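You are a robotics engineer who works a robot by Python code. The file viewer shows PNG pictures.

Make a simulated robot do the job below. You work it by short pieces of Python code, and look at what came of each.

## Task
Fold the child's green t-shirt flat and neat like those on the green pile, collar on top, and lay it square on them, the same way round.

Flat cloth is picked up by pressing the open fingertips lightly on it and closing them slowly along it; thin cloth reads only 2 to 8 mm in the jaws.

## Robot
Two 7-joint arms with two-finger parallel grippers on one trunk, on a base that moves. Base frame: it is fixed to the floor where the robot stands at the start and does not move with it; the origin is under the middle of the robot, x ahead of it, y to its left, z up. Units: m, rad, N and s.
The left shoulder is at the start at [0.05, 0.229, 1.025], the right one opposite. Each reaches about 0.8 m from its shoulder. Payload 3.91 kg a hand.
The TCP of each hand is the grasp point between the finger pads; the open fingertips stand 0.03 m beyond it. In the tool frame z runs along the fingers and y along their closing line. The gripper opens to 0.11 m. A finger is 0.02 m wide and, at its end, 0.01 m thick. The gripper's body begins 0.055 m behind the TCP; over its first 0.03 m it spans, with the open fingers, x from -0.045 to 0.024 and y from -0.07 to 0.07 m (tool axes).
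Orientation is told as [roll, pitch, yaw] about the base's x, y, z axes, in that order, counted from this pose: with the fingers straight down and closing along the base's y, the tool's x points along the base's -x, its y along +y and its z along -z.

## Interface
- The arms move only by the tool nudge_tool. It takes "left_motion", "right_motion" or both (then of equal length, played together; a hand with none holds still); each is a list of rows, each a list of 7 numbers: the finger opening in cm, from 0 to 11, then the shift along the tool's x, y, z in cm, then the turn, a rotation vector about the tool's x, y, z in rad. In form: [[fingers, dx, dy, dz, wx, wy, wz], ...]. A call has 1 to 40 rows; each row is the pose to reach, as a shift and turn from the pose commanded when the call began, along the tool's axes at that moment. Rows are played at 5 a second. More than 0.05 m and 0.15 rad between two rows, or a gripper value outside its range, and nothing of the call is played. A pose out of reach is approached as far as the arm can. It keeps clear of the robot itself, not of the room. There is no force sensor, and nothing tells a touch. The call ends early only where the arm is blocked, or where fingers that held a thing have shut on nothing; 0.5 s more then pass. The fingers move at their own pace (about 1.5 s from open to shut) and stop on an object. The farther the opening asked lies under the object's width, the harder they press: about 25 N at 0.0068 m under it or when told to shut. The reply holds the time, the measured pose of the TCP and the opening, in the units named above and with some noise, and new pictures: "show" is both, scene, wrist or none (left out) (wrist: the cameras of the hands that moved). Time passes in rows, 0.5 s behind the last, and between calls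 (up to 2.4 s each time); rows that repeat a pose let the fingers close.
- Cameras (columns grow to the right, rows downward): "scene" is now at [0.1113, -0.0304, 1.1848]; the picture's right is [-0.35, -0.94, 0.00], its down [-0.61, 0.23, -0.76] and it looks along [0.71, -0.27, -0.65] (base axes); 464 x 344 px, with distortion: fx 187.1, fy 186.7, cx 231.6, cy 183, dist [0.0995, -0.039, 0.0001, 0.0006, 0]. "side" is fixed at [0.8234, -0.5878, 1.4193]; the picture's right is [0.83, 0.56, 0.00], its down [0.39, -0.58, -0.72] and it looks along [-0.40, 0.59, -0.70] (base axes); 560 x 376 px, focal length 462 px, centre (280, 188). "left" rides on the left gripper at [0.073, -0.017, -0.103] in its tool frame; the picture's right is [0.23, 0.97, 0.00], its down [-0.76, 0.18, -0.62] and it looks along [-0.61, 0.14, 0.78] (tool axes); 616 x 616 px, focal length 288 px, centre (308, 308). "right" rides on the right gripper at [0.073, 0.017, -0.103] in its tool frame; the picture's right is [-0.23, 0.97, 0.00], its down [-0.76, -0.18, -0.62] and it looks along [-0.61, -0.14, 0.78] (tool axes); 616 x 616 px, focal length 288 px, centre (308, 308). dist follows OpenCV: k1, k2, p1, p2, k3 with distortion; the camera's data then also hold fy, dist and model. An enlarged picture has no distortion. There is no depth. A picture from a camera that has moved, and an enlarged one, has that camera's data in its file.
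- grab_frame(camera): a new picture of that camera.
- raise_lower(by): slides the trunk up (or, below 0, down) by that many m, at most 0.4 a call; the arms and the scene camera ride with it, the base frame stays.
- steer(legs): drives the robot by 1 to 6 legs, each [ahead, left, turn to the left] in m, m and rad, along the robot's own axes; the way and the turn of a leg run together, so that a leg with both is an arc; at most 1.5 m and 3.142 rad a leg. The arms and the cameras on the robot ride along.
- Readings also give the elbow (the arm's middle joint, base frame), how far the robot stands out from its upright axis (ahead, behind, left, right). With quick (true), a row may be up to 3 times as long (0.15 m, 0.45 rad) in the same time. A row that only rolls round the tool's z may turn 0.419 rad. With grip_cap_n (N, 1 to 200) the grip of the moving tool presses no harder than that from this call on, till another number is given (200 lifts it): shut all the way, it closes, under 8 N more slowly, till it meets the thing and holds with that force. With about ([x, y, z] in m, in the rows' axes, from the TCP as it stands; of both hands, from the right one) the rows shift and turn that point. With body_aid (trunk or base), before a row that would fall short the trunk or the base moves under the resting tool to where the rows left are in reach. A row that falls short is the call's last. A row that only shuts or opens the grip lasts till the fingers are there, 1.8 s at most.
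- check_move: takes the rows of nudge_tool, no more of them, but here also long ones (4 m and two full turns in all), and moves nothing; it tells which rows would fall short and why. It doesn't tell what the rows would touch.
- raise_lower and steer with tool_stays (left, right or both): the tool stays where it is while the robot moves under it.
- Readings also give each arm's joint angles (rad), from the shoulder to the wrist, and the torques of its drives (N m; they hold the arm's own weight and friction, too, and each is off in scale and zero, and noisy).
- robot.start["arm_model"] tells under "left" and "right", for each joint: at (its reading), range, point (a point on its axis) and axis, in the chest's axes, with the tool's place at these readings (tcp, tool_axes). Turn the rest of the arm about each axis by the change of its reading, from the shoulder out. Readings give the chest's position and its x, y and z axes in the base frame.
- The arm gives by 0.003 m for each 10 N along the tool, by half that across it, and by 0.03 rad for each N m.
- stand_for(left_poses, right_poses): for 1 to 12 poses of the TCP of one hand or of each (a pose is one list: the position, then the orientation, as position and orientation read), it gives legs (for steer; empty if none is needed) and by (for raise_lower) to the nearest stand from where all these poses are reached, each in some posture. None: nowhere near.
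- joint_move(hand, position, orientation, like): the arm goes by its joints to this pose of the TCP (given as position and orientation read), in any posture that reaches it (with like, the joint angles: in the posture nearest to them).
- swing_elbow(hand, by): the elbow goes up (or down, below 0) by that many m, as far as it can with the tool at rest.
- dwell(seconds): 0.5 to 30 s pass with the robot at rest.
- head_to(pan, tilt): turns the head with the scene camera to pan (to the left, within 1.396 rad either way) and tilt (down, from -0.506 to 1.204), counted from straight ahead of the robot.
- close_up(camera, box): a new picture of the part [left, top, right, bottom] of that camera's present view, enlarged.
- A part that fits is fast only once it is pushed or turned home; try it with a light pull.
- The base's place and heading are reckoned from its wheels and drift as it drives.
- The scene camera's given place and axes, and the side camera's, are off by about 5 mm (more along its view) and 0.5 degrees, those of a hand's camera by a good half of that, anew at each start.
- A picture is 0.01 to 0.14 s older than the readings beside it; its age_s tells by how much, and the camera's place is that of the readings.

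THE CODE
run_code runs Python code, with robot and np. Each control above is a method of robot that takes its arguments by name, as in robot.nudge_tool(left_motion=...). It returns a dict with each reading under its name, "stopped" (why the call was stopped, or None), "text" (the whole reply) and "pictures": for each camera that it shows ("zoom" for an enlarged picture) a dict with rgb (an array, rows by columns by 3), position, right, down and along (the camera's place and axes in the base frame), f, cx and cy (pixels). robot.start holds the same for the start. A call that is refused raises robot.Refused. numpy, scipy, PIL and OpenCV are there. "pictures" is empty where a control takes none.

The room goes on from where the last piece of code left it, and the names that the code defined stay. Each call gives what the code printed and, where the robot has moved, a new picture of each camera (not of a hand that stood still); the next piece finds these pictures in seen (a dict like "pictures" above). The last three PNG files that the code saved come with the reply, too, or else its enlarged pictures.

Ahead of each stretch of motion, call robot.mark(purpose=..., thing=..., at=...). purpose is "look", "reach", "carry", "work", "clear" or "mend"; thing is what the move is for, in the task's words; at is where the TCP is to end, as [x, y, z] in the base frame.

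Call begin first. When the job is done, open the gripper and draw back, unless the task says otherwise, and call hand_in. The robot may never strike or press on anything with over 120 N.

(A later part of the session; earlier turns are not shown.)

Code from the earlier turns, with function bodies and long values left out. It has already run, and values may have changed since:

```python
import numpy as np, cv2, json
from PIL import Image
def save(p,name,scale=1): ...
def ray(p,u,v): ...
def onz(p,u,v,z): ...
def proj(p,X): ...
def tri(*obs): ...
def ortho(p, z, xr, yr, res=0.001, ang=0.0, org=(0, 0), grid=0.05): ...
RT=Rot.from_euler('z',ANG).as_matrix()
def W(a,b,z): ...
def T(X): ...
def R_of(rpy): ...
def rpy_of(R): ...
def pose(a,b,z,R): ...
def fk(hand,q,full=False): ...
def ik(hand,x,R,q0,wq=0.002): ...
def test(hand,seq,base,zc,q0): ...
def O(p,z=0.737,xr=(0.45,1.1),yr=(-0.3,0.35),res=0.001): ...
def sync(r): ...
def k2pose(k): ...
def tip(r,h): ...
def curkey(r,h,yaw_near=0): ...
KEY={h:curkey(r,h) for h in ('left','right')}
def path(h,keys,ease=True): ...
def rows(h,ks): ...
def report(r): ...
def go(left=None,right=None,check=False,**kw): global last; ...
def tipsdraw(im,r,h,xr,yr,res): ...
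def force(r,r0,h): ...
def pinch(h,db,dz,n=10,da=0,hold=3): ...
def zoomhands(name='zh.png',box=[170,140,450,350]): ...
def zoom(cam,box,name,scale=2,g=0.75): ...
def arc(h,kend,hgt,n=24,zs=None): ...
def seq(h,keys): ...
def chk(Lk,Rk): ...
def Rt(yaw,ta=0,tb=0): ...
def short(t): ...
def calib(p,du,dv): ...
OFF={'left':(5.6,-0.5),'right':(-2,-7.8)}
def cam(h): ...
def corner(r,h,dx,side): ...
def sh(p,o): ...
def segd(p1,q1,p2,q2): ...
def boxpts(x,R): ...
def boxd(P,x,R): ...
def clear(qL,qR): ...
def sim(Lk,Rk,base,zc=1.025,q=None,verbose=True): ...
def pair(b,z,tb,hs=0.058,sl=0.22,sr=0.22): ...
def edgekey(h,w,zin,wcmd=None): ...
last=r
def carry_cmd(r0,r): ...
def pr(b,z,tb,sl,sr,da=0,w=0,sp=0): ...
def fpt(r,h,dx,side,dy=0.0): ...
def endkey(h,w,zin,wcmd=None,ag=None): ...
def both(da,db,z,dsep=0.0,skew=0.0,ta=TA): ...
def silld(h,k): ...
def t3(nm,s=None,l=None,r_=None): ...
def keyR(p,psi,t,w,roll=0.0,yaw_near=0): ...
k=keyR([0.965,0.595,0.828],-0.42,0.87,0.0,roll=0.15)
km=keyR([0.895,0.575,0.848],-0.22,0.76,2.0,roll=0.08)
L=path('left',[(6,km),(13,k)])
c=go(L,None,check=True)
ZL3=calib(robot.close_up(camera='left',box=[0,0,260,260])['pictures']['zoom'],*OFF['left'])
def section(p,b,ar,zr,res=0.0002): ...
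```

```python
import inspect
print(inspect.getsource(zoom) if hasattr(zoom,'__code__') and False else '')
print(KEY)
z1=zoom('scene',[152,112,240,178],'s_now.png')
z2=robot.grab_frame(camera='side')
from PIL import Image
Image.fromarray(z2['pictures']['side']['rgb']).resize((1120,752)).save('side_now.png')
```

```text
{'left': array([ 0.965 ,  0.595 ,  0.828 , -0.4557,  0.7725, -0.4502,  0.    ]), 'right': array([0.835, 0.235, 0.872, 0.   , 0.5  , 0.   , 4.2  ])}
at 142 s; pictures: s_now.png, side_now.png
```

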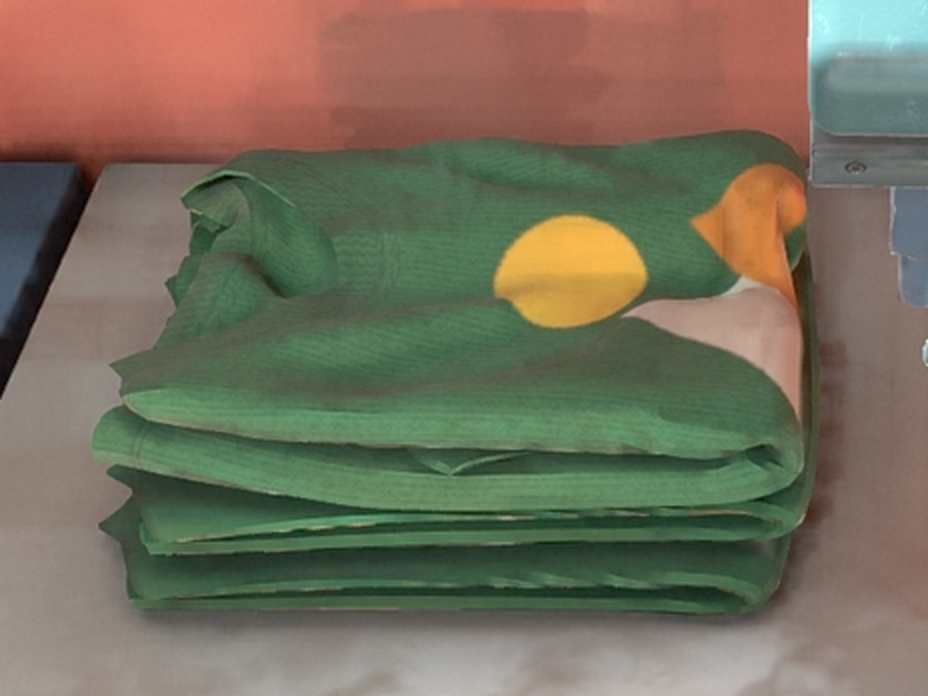

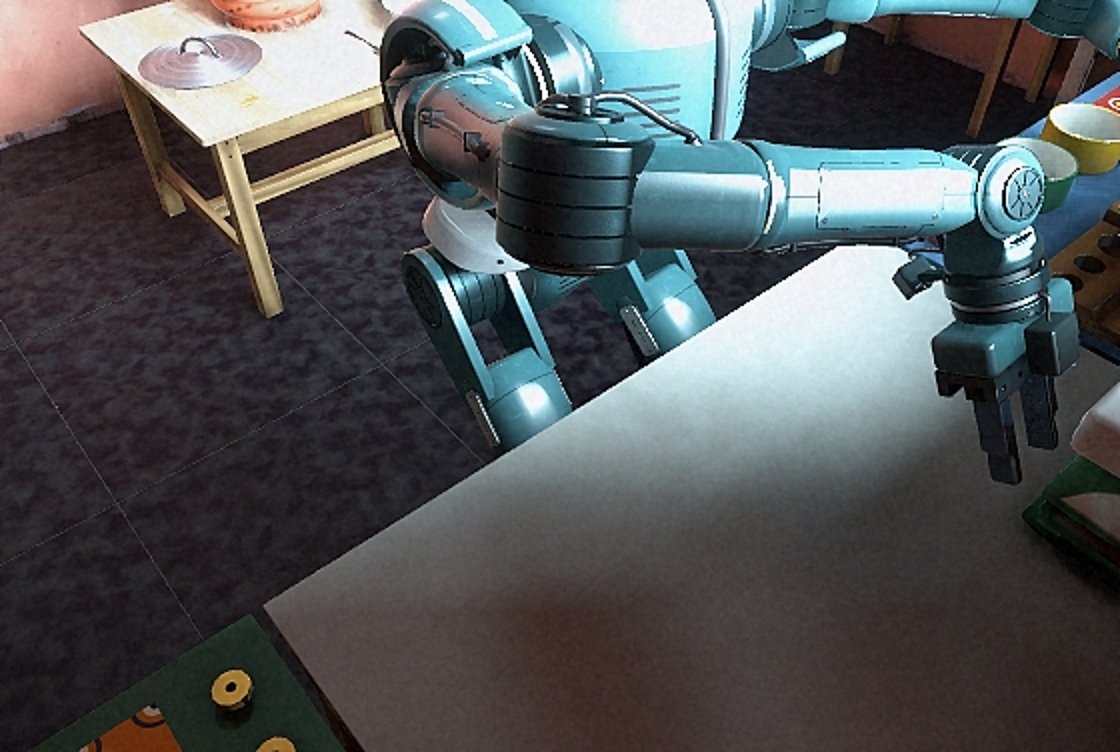

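```python
pl=robot.grab_frame(camera='left')['pictures']['left']
pr=robot.grab_frame(camera='right')['pictures']['right']
Image.fromarray(pl['rgb']).resize((1000,1000)).save('l_now.png')
Image.fromarray(pr['rgb']).resize((1000,1000)).save('r_now.png')
```

```text
at 142 s; pictures: l_now.png, r_now.png
```

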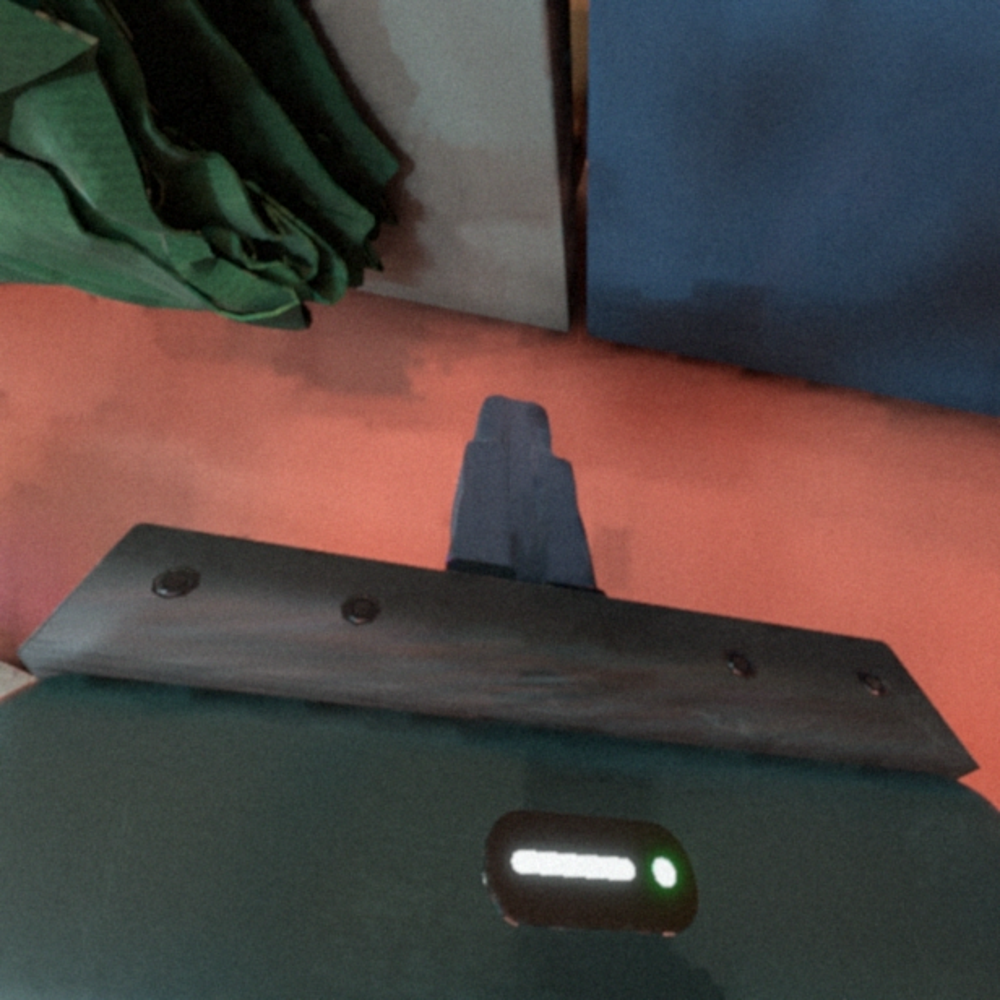

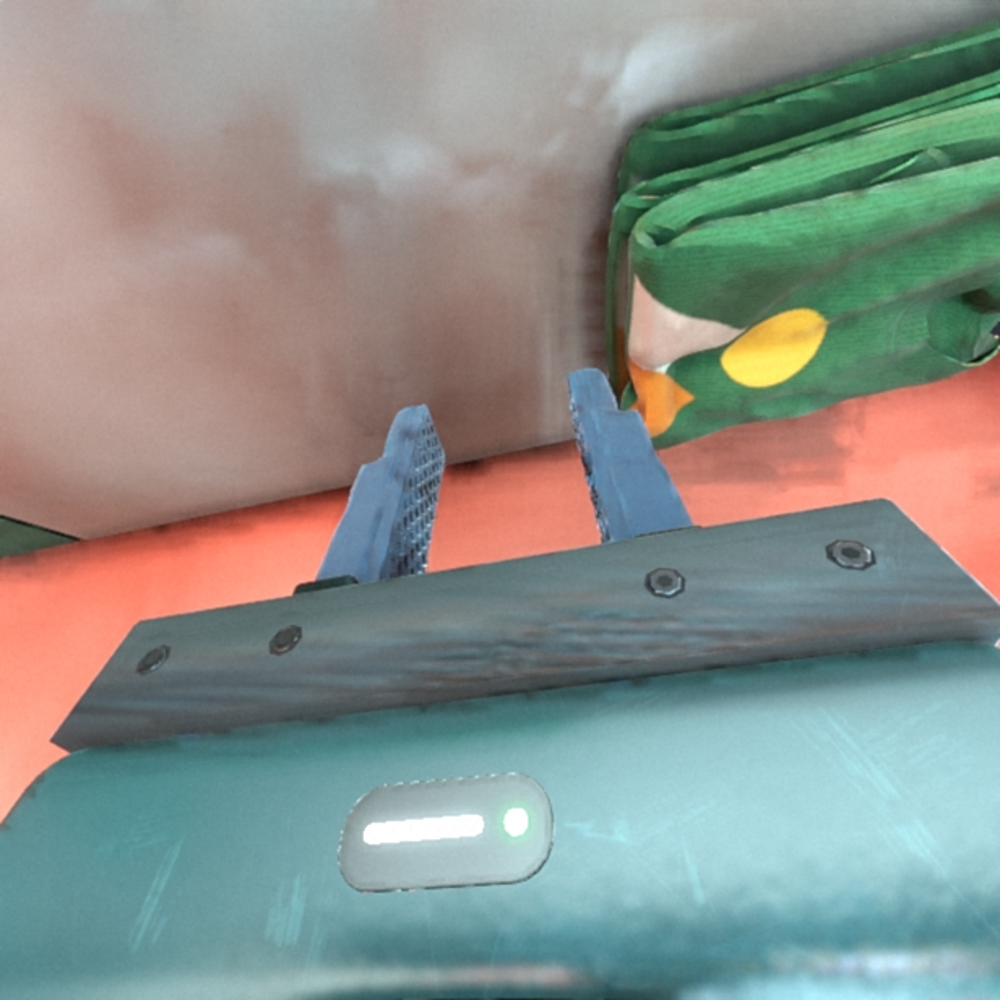

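```python
TA=0.66
bl,br=0.484,0.330
def kk(a,b,z,o,ta=TA): return [a,b,z,0,ta,0,o]
Lk=path('left',[(4,[0.955,0.545,0.842,-0.22,0.72,-0.2,1.2]),(8,kk(0.968,bl,0.838,2.4)),(10,kk(0.975,bl,0.822,2.4)),(13,kk(0.985,bl,0.804,2.4)),(16,kk(0.994,bl,0.796,2.4))])
Rk=path('right',[(4,[0.895,0.285,0.858,0,0.6,0,3.4]),(8,kk(0.968,br,0.840,2.4)),(10,kk(0.975,br,0.824,2.4)),(13,kk(0.985,br,0.806,2.4)),(16,kk(0.994,br,0.798,2.4))])
print(np.round(np.array(Lk),3))
print([round(silld('left',k),3) for k in Lk])
print([round(silld('right',k),3) for k in Rk])
print(silld('left',np.array(kk(0.994,bl,0.83,2.4))),silld('right',np.array(kk(0.994,br,0.83,2.4))))
r=go(Lk,Rk,check=True)
print(r['text'] if isinstance(r,dict) else r)
print({k:(v if k!='pictures' and k!='text' else None) for k,v in last.items()} if isinstance(last,dict) else type(last))
```

```text
[[ 0.963  0.59   0.83  -0.43   0.767 -0.422  0.131]
 [ 0.96   0.577  0.835 -0.366  0.753 -0.353  0.45 ]
 [ 0.957  0.561  0.84  -0.289  0.736 -0.27   0.844]
 [ 0.955  0.545  0.842 -0.22   0.72  -0.2    1.2  ]
 [ 0.956  0.528  0.842 -0.154  0.703 -0.137  1.556]
 [ 0.96   0.508  0.841 -0.082  0.683 -0.072  1.95 ]
 [ 0.964  0.491  0.84  -0.024  0.667 -0.021  2.269]
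 [ 0.968  0.484  0.838  0.     0.66   0.     2.4  ]
 [ 0.971  0.484  0.831  0.     0.66   0.     2.4  ]
 [ 0.975  0.484  0.822  0.     0.66   0.     2.4  ]
 [ 0.978  0.484  0.815  0.     0.66   0.     2.4  ]
 [ 0.982  0.484  0.809  0.     0.66   0.     2.4  ]
 [ 0.985  0.484  0.804  0.     0.66   0.     2.4  ]
 [ 0.989  0.484  0.8    0.     0.66   0.     2.4  ]
 [ 0.992  0.484  0.797  0.     0.66   0.     2.4  ]
 [ 0.994  0.484  0.796  0.     0.66   0.     2.4  ]]
[np.float64(0.035), np.float64(0.028), np.float64(0.022), np.float64(0.017), np.float64(0.011), np.float64(0.004), np.float64(-0.003), np.float64(-0.007), np.float64(-0.005), np.float64(-0.001), np.float64(0.003), np.float64(0.007), np.float64(0.01), np.float64(0.012), np.float64(0.013), np.float64(0.014)]
[np.float64(0.059), np.float64(0.052), np.float64(0.042), np.float64(0.034), np.float64(0.03), np.float64(0.013), np.float64(-0.002), np.float64(-0.008), np.float64(-0.006), np.float64(-0.002), np.float64(0.001), np.float64(0.005), np.float64(0.008), np.float64(0.01), np.float64(0.011), np.float64(0.012)]
-0.017806996142686035 -0.01780699614268614
left rows 16 max step 0.022 0.067
right rows 16 max step 0.027 0.033
every row is in reach
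every row is in reach
{'stopped': None, 'text': None, 'clock': 142.2, 'left_position': [1.0719, 0.3209, 0.8474], 'left_orientation': [-0.174, -0.852, -0.466], 'left_gripper_width': 0.0, 'left_joint angles': [1.497, 0.934, -1.637, 1.347, -1.564, 0.574, -3.019], 'left_joint torques': [13.04, 0.22, 6.83, -0.93, -0.05, -0.78, 0.08], 'left_elbow': [0.717, 0.585, 1.01], 'right_position': [0.8535, -0.0005, 0.8978], 'right_orientation': [0.002, -0.501, -0.279], 'right_gripper_width': 0.0425, 'right_joint angles': [1.936, 0.401, -1.902, 1.719, -1.765, 1.218, -1.754], 'right_joint torques': [13.49, -0.26, 6.73, -1.32, -0.4, -0.12, 0.04], 'right_elbow': [0.582, -0.2061, 1.1239], "left joints allow a turn about the tool's z of": [0.0, -5.934], 'trunk travel left (down, up)': [-0.245, 0.258], 'robot x, y, heading': [0.3613, 0.2016, -0.262], 'stands out': [0.69, 0.3, 0.53, 0.39], 'chest position': [0.3545, 0.2001, 1.0258], 'chest axes': [[0.9653, -0.2612, 0.0], [0.2612, 0.9653, 0.0], [0.0, 0.0, 1.0]], 'head pan, tilt': [0.0, 0.85], 'pictures': None}
at 142 s; pictures: scene, side
```

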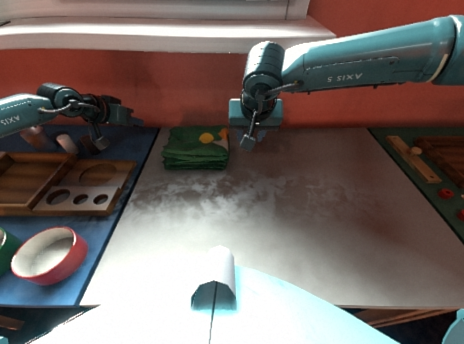

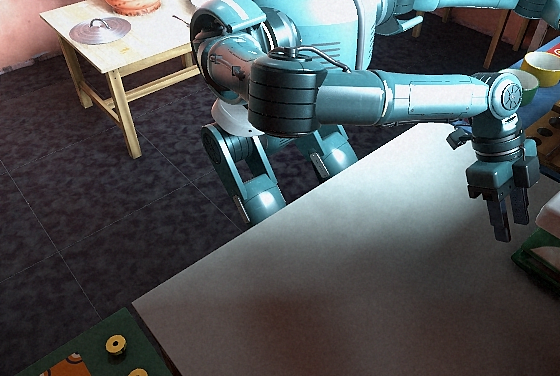

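```python
import dis
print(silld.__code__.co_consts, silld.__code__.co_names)
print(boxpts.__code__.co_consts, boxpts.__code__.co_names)
for ta in [0.7,0.74,0.78,0.82,0.86]:
    out=[]
    for (a,z) in [(0.968,0.832),(0.975,0.822),(0.994,0.796),(0.994,0.825)]:
        out.append(round(float(silld('right',np.array(kk(a,br,z,2.4,ta)))),3))
    camz=0.796+0.133*np.cos(ta)-0.073*np.sin(ta); cama=0.994-0.133*np.sin(ta)-0.073*np.cos(ta)
    print(ta,out,round(cama,3),round(camz,3))
zoom('side',[440,90,560,260],'sd.png',2)
zoom('scene',[20,70,150,165],'sl.png',2)
```

```text
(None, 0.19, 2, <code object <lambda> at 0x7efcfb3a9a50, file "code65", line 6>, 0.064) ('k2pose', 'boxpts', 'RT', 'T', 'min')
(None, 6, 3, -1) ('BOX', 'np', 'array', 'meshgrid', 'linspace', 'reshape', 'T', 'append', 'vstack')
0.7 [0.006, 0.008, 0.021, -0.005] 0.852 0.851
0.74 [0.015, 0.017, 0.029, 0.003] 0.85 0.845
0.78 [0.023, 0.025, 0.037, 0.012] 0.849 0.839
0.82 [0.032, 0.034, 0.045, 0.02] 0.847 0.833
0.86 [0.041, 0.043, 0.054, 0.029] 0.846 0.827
at 142 s; pictures: sd.png, sl.png
```

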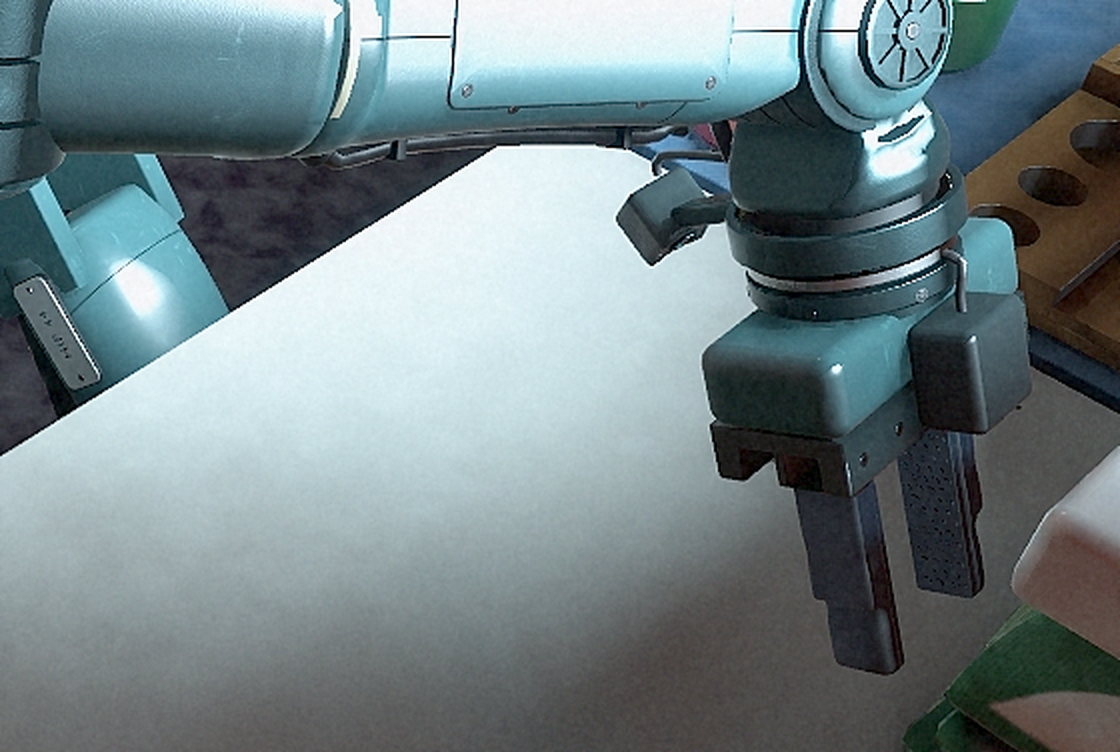

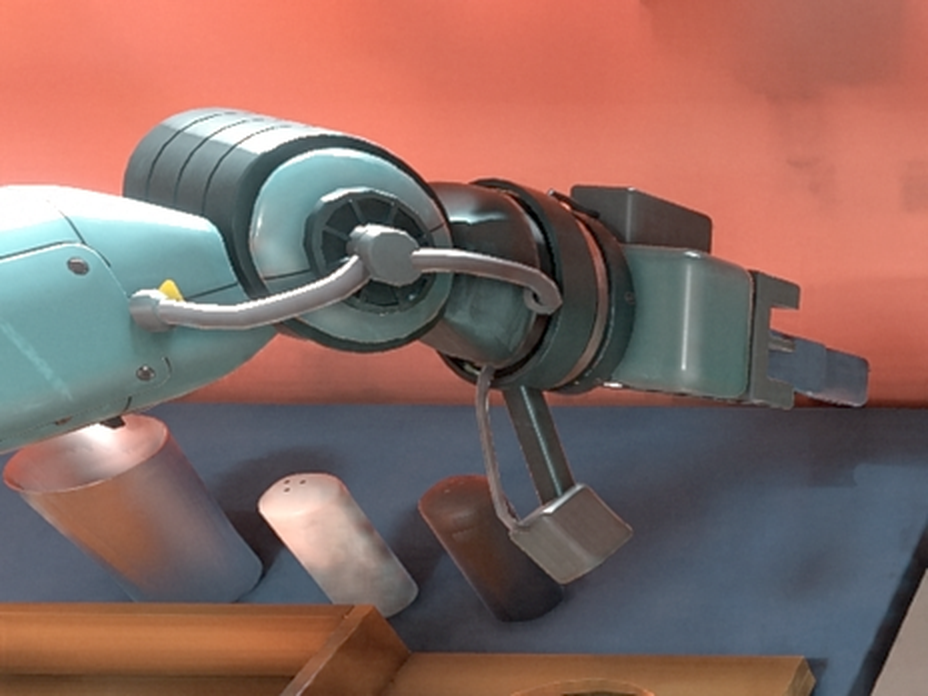

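```python
TA=0.82
def kk(a,b,z,o,ta=TA): return [a,b,z,0,ta,0,o]
Lk=path('left',[(4,[0.958,0.545,0.838,-0.22,0.80,-0.2,1.2]),(8,kk(0.968,bl,0.838,2.4)),(10,kk(0.975,bl,0.823,2.4)),(13,kk(0.985,bl,0.805,2.4)),(16,kk(0.994,bl,0.797,2.4))])
Rk=path('right',[(4,[0.895,0.285,0.858,0,0.70,0,3.4]),(8,kk(0.968,br,0.840,2.4)),(10,kk(0.975,br,0.825,2.4)),(13,kk(0.985,br,0.807,2.4)),(16,kk(0.994,br,0.799,2.4))])
print([round(float(silld('left',k)),3) for k in Lk])
print([round(float(silld('right',k)),3) for k in Rk])
r=go(Lk,Rk,check=True)
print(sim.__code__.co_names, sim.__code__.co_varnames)
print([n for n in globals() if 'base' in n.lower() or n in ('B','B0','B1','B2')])
try:
    out=sim(Lk,Rk,(0.286,0.290))
except Exception as e:
    import traceback; traceback.print_exc()
```

```text
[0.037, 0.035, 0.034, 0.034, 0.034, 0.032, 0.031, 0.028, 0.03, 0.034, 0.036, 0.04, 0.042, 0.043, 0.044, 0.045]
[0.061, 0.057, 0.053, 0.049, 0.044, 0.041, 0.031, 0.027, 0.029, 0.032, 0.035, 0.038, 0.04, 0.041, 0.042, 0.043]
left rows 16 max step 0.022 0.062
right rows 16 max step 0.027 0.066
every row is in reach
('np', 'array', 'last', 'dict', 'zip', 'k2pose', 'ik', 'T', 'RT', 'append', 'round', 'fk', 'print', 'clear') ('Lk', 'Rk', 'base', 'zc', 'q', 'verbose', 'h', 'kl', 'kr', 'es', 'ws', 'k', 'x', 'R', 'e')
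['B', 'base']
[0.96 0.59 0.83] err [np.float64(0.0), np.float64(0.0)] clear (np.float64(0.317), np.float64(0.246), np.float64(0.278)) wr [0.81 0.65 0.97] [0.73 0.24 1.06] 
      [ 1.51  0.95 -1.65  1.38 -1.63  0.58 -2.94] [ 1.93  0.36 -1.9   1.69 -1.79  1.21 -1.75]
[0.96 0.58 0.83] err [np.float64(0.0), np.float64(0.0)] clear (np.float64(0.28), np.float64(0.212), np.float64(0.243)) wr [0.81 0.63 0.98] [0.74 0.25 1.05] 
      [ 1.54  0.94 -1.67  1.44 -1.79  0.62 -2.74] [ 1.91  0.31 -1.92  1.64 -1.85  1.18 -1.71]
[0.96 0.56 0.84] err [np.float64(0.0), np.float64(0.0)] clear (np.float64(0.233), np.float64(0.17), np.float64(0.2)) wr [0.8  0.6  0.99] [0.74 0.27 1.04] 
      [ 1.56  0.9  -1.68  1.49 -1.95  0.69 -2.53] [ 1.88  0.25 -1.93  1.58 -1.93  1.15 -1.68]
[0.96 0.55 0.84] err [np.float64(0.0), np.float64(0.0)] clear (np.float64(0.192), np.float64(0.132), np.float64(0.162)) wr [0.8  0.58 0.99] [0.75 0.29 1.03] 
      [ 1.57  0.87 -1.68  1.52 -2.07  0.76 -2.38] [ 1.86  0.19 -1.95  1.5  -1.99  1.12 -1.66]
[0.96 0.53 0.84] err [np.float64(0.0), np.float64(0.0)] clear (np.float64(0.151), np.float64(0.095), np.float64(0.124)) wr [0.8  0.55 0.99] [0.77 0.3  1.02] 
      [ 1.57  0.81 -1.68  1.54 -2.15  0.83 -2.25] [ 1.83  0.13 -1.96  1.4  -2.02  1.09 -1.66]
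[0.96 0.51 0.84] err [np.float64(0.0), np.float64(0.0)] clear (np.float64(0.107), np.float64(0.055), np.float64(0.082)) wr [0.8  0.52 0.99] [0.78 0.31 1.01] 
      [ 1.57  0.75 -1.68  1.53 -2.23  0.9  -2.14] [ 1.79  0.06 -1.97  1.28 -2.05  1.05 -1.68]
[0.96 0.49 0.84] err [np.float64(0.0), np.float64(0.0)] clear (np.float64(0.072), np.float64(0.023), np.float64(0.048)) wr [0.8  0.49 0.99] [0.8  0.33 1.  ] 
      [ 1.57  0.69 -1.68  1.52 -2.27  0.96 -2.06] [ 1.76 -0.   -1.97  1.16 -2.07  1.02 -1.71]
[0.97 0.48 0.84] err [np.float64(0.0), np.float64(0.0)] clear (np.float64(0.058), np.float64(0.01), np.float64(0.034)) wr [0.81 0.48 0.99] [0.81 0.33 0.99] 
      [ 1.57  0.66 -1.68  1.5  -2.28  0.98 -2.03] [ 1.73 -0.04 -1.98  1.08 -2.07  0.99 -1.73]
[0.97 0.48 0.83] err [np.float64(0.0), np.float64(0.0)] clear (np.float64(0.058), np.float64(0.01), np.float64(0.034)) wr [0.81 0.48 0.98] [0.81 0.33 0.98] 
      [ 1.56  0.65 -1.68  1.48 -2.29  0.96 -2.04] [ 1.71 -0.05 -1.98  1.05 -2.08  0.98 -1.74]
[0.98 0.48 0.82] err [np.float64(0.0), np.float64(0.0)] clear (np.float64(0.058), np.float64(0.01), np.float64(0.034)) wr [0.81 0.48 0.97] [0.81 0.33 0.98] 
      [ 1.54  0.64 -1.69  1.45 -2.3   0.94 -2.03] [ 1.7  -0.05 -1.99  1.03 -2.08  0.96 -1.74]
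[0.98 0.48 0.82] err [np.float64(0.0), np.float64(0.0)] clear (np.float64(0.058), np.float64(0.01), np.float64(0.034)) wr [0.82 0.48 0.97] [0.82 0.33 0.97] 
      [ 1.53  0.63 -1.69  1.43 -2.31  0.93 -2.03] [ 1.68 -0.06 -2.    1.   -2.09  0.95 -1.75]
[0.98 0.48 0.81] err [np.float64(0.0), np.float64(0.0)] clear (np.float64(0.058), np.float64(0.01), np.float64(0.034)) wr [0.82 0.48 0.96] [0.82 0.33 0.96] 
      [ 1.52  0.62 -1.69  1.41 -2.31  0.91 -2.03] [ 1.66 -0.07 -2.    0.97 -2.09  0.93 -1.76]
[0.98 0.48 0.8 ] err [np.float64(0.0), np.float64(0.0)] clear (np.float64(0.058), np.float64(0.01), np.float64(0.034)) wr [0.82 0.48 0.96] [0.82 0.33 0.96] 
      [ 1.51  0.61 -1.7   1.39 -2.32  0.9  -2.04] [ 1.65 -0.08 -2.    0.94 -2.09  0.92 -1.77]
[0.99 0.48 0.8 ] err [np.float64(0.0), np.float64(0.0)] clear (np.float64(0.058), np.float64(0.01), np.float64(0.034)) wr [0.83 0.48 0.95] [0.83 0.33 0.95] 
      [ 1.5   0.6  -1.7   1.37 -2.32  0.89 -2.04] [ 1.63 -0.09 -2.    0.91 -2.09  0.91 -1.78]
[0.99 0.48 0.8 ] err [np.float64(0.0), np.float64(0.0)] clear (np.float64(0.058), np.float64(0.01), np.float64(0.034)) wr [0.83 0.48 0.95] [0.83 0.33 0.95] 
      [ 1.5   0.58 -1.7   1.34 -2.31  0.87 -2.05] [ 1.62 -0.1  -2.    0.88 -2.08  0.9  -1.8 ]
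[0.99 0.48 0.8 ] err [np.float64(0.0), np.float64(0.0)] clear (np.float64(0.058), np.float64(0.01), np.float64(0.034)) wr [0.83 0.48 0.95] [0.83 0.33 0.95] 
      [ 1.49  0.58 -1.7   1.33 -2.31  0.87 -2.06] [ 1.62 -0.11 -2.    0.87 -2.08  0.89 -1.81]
at 142 s; pictures: scene, side
```

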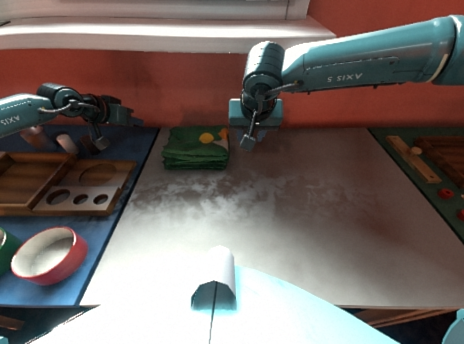

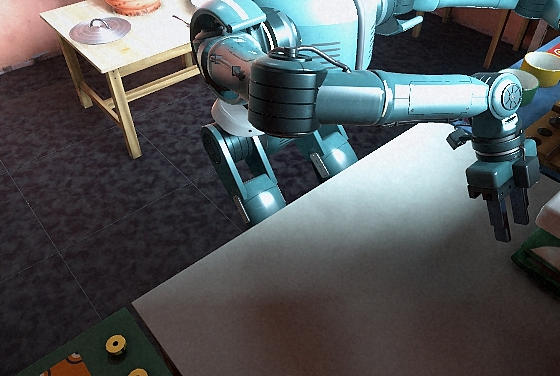

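```python
bl,br=0.487,0.329
Lk=path('left',[(4,[0.958,0.546,0.840,-0.22,0.80,-0.2,1.2]),(8,kk(0.968,bl,0.838,2.0)),(10,kk(0.975,bl,0.823,2.0)),(13,kk(0.985,bl,0.805,2.0)),(16,kk(0.994,bl,0.797,2.0))])
Rk=path('right',[(4,[0.895,0.285,0.858,0,0.70,0,3.2]),(8,kk(0.968,br,0.840,2.0)),(10,kk(0.975,br,0.825,2.0)),(13,kk(0.985,br,0.807,2.0)),(16,kk(0.994,br,0.799,2.0))])
x,_=k2pose(np.array(Lk[-1]))[:2]
robot.mark(purpose='work',thing="child's green t-shirt (pat its raised far side flat on the pile)",at=[float(v) for v in x])
r=go(Lk,Rk)
zoom('scene',[142,102,250,183],'s_now.png')
zoomhands()
```

```text
t 145.9 stopped None chest [0.2856 0.2897 1.0257]
left tip [0.9927 0.4856 0.7975 0.0064 0.815  0.0095 2.    ] err mm [-1.3 -1.4  0.5]
   q [1.51, 0.557, -1.726, 1.314, -2.293, 0.862, -2.054] tau [14.18, 0.15, 6.36, -0.98, -0.43, -0.18, 0.01] elbow [0.6032 0.6697 1.0061]
right tip [ 0.9933  0.3285  0.8    -0.0047  0.815  -0.0021  1.98  ] err mm [-0.7 -0.5  1. ]
   q [1.621, -0.08, -1.997, 0.897, -2.089, 0.908, -1.792] tau [16.04, 0.58, 4.34, -1.45, -0.47, -0.04, 0.1] elbow [0.646  0.1087 1.033 ]
at 147 s; pictures: scene, right, left, side, s_now.png, zh.png
```

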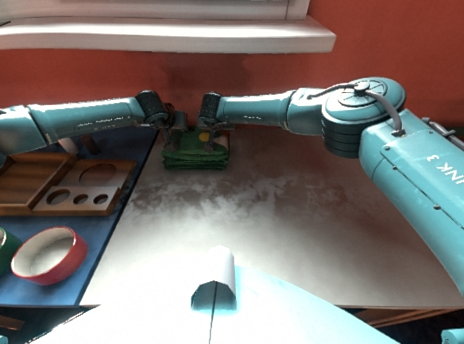

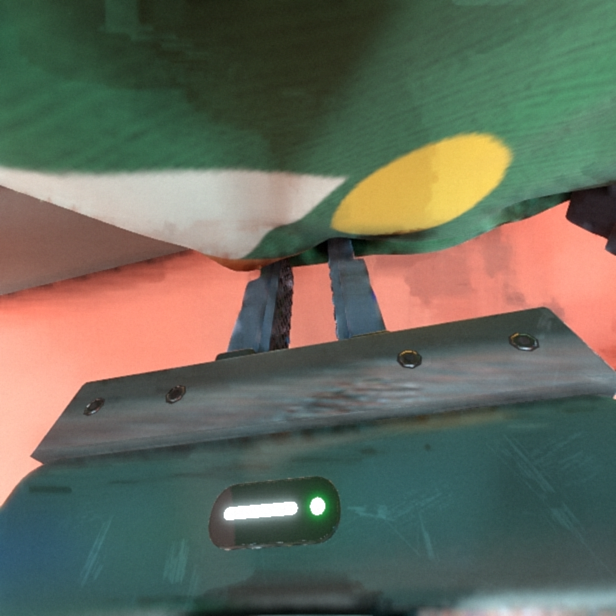

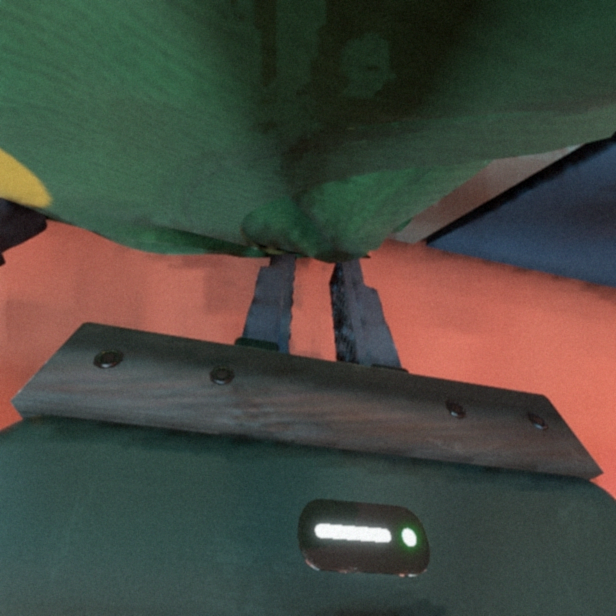

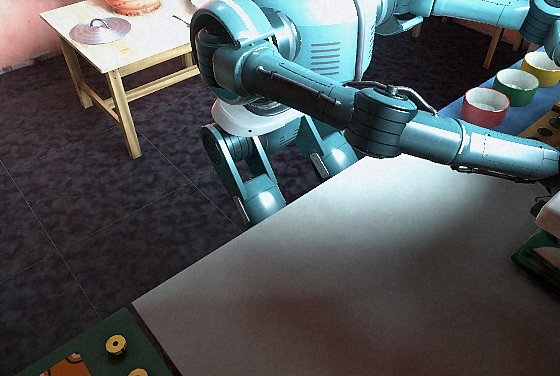

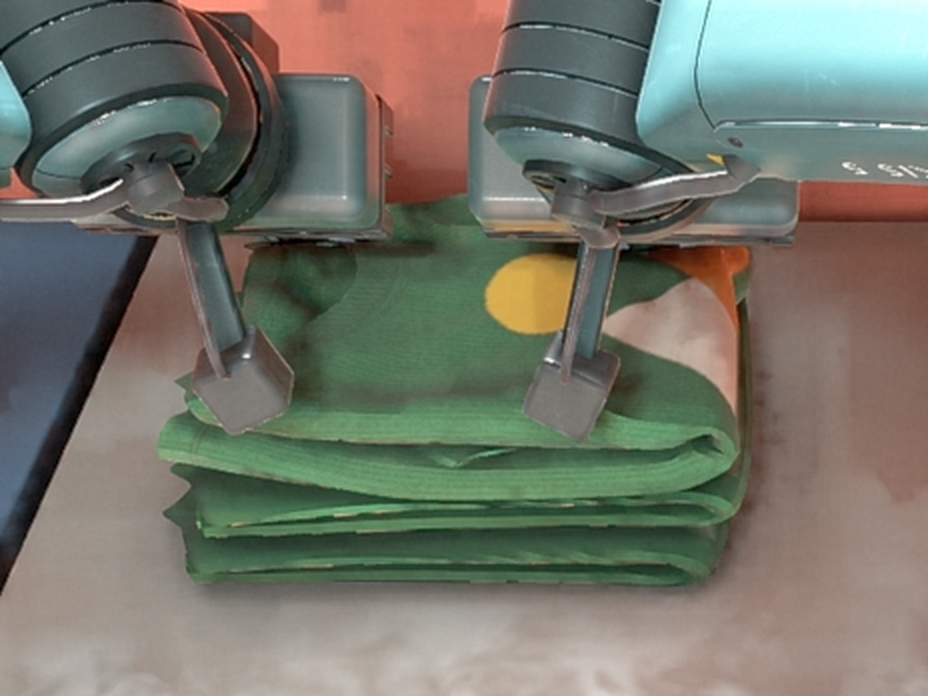

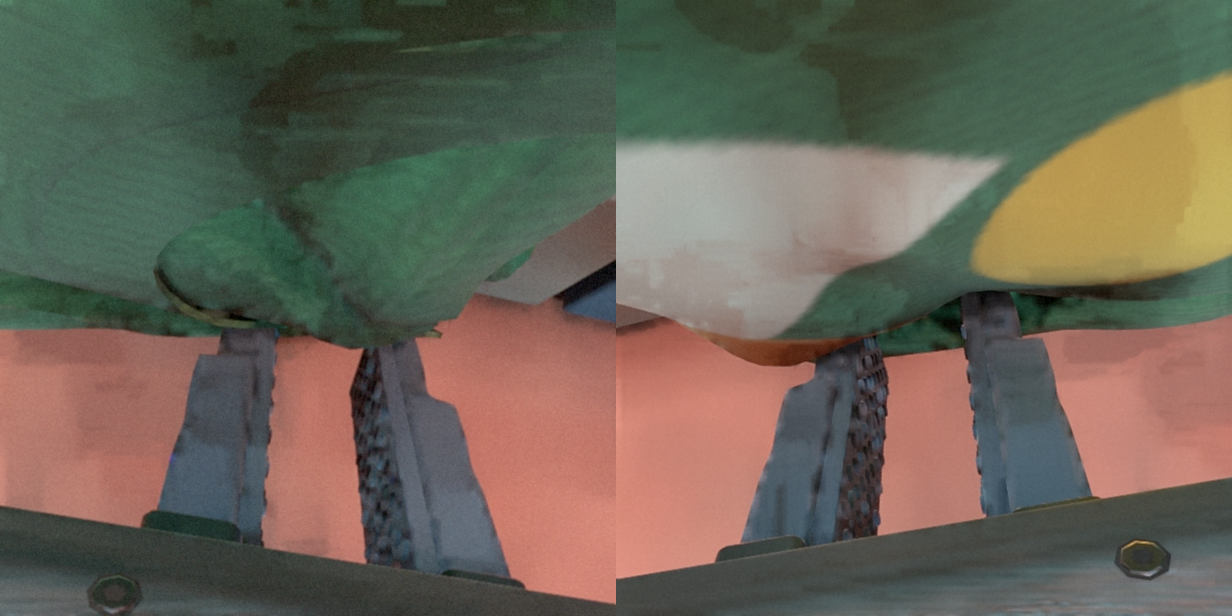

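```python
Lp=path('left',[(2,kk(0.994,bl,0.793,2.0)),(3,kk(0.994,bl,0.793,2.0))])
Rp=path('right',[(2,kk(0.994,br,0.795,2.0)),(3,kk(0.994,br,0.795,2.0))])
r=go(Lp,Rp)
Lk=path('left',[(3,kk(0.988,bl,0.822,2.0,0.83)),(5,kk(0.965,bl+0.003,0.842,2.4,0.82)),(9,[0.875,0.52,0.868,0,0.62,0,4.2]),(15,[0.77,0.555,0.89,0,0.32,0,6.0])])
Rk=path('right',[(3,kk(0.988,br,0.824,2.0,0.83)),(5,kk(0.965,br-0.003,0.843,2.4,0.82)),(9,[0.875,0.275,0.868,0,0.62,0,4.2]),(15,[0.77,0.21,0.89,0,0.32,0,6.0])])
print([round(float(silld('left',k)),3) for k in Lk])
print([round(float(silld('right',k)),3) for k in Rk])
c=go(Lk,Rk,check=True)
ok=min(min(silld('left',k) for k in Lk),min(silld('right',k) for k in Rk))>0.018
print(ok)
```

```text
t 147.4 stopped None chest [0.285  0.2897 1.0259]
left tip [0.993  0.4853 0.7948 0.0058 0.818  0.0076 2.    ] err mm [-1.  -1.7  1.8]
   q [1.503, 0.555, -1.726, 1.311, -2.302, 0.853, -2.049] tau [12.55, 0.82, 5.65, -0.44, -0.35, -0.17, 0.06] elbow [0.6033 0.6696 1.0039]
right tip [ 0.9932  0.3284  0.7981 -0.0051  0.82   -0.0017  1.98  ] err mm [-0.8 -0.6  3.1]
   q [1.616, -0.082, -2.0, 0.895, -2.098, 0.904, -1.785] tau [13.42, 0.31, 3.64, -0.83, -0.18, 0.06, 0.09] elbow [0.6457 0.1086 1.0309]
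[0.044, 0.036, 0.028, 0.025, 0.028, 0.035, 0.038, 0.041, 0.047, 0.054, 0.064, 0.074, 0.083, 0.09, 0.093]
[0.042, 0.034, 0.027, 0.024, 0.028, 0.035, 0.038, 0.041, 0.047, 0.054, 0.064, 0.074, 0.083, 0.09, 0.093]
left rows 15 max step 0.026 0.065
right rows 15 max step 0.029 0.065
every row is in reach
True
at 147 s; pictures: scene, side
```

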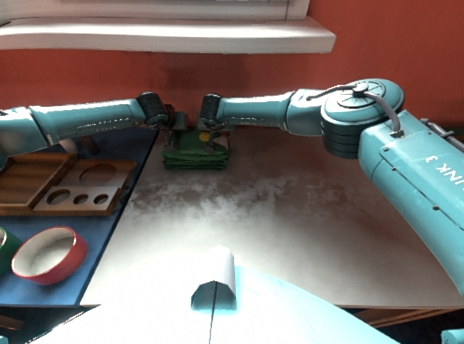

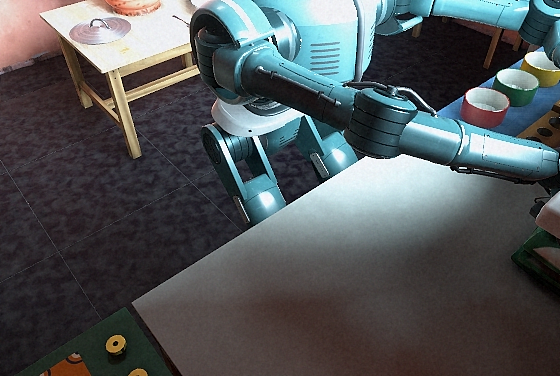

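```python
x,_=k2pose(np.array(Lk[-1]))[:2]
robot.mark(purpose='clear',thing="child's green t-shirt on the green pile",at=[float(v) for v in x])
r=go(Lk,Rk)
zoom('scene',[152,112,240,178],'s_now.png')
zoom('left',[60,100,360,400],'l_now.png')
zoom('right',[256,100,556,400],'r_now.png')
```

```text
t 151.0 stopped None chest [0.286  0.2897 1.0245]
left tip [0.7683 0.5525 0.8909 0.0024 0.323  0.0008 5.98  ] err mm [-1.7 -2.5  0.9]
   q [1.838, 1.026, -1.651, 1.953, -1.644, 1.461, -2.222] tau [9.85, -2.01, 6.22, -1.8, -0.22, -0.12, 0.07] elbow [0.501  0.7765 1.07  ]
right tip [0.7702 0.209  0.8899 0.0014 0.321  0.0004 6.01  ] err mm [ 0.2 -1.  -0.1]
   q [1.991, 0.517, -1.833, 1.857, -1.546, 1.347, -1.803] tau [12.7, 0.1, 6.32, -1.4, -0.34, -0.12, 0.05] elbow [ 0.5977 -0.0717  1.1341]
at 151 s; pictures: scene, right, left, side, s_now.png, l_now.png, r_now.png
```

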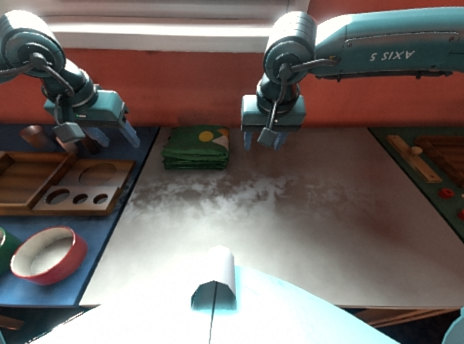

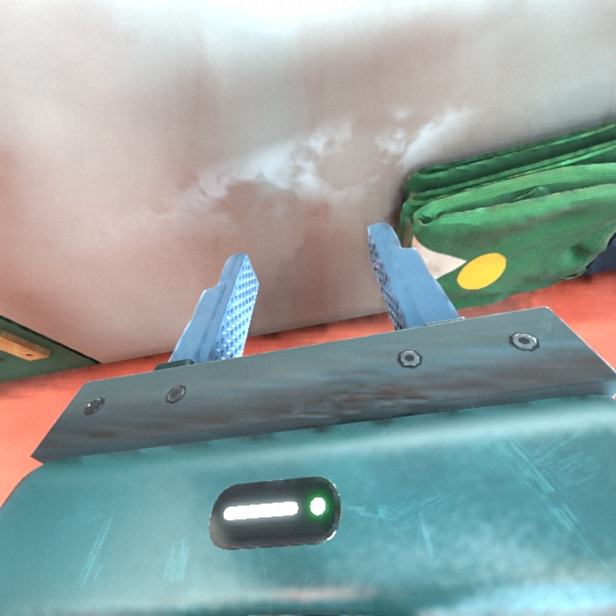

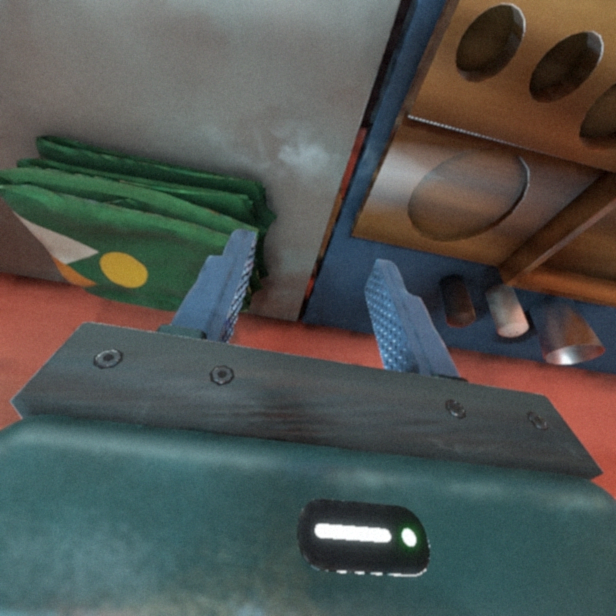

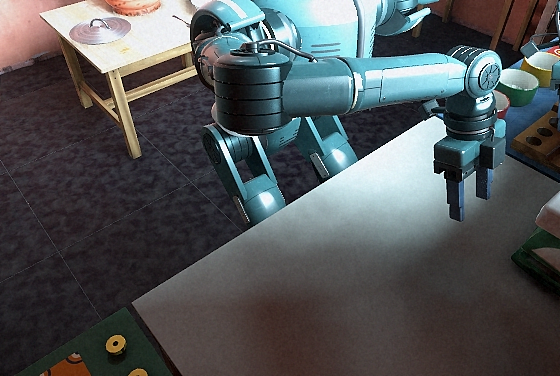

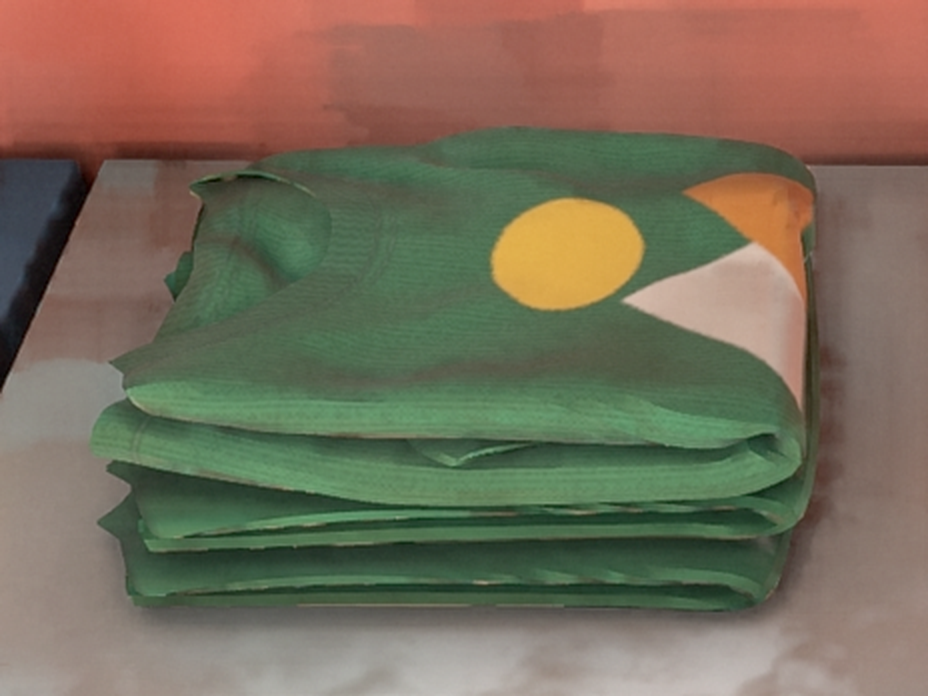

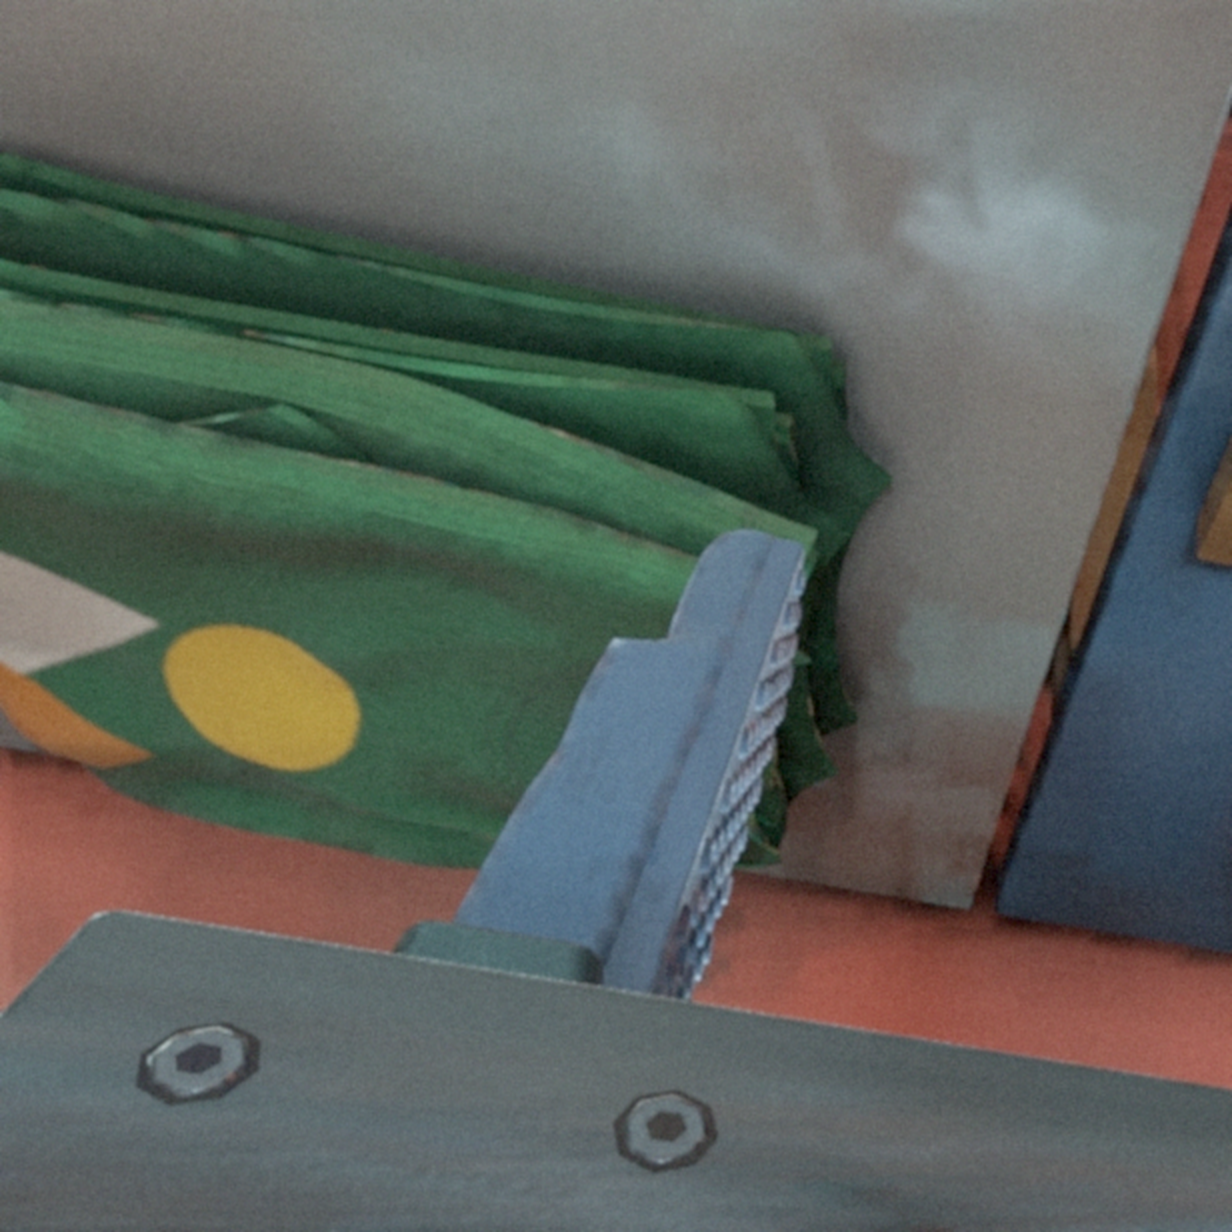

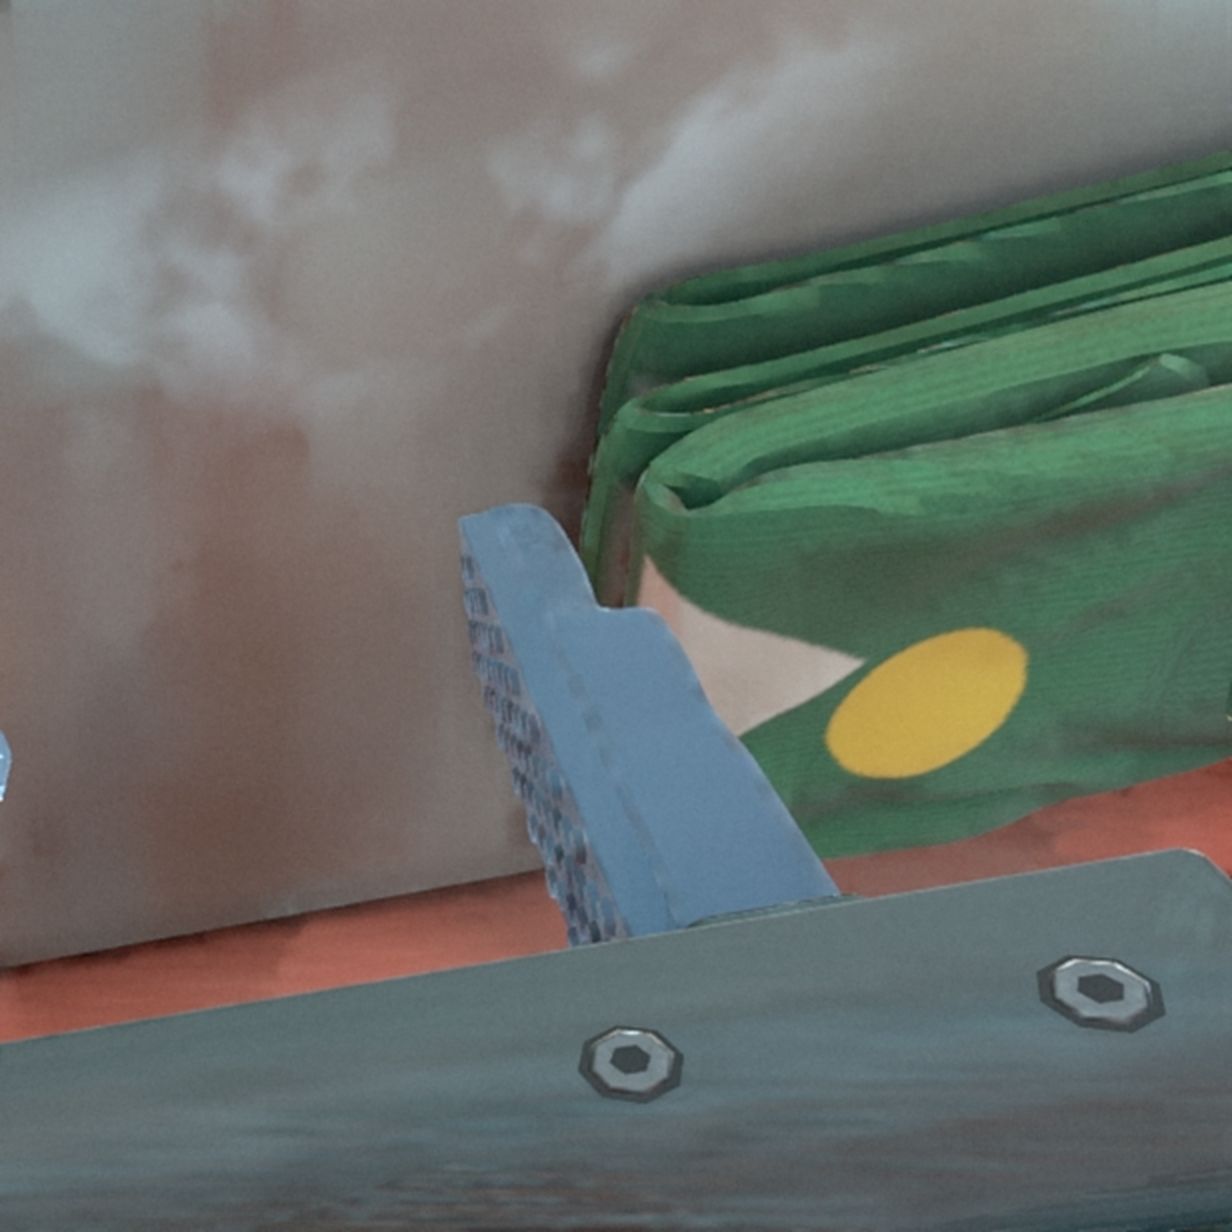

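```python
zs=zoom('scene',[152,112,240,178],'s_now.png')
zl=zoom('left',[0,100,300,400],'l_now.png')
zr=zoom('right',[330,80,616,366],'r_now.png')
print(type(zs), zs.keys() if isinstance(zs,dict) else None)
print(zs['rgb'].shape, zl['rgb'].shape, zr['rgb'].shape)
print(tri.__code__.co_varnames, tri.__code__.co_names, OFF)
```

```text
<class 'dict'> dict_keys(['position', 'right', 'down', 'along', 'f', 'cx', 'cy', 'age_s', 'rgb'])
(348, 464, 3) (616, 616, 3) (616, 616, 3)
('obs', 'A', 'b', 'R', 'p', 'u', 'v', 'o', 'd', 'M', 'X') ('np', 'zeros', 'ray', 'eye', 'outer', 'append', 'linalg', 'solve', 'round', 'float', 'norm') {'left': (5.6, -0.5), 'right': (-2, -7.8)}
at 151 s; pictures: s_now.png, l_now.png, r_now.png
```

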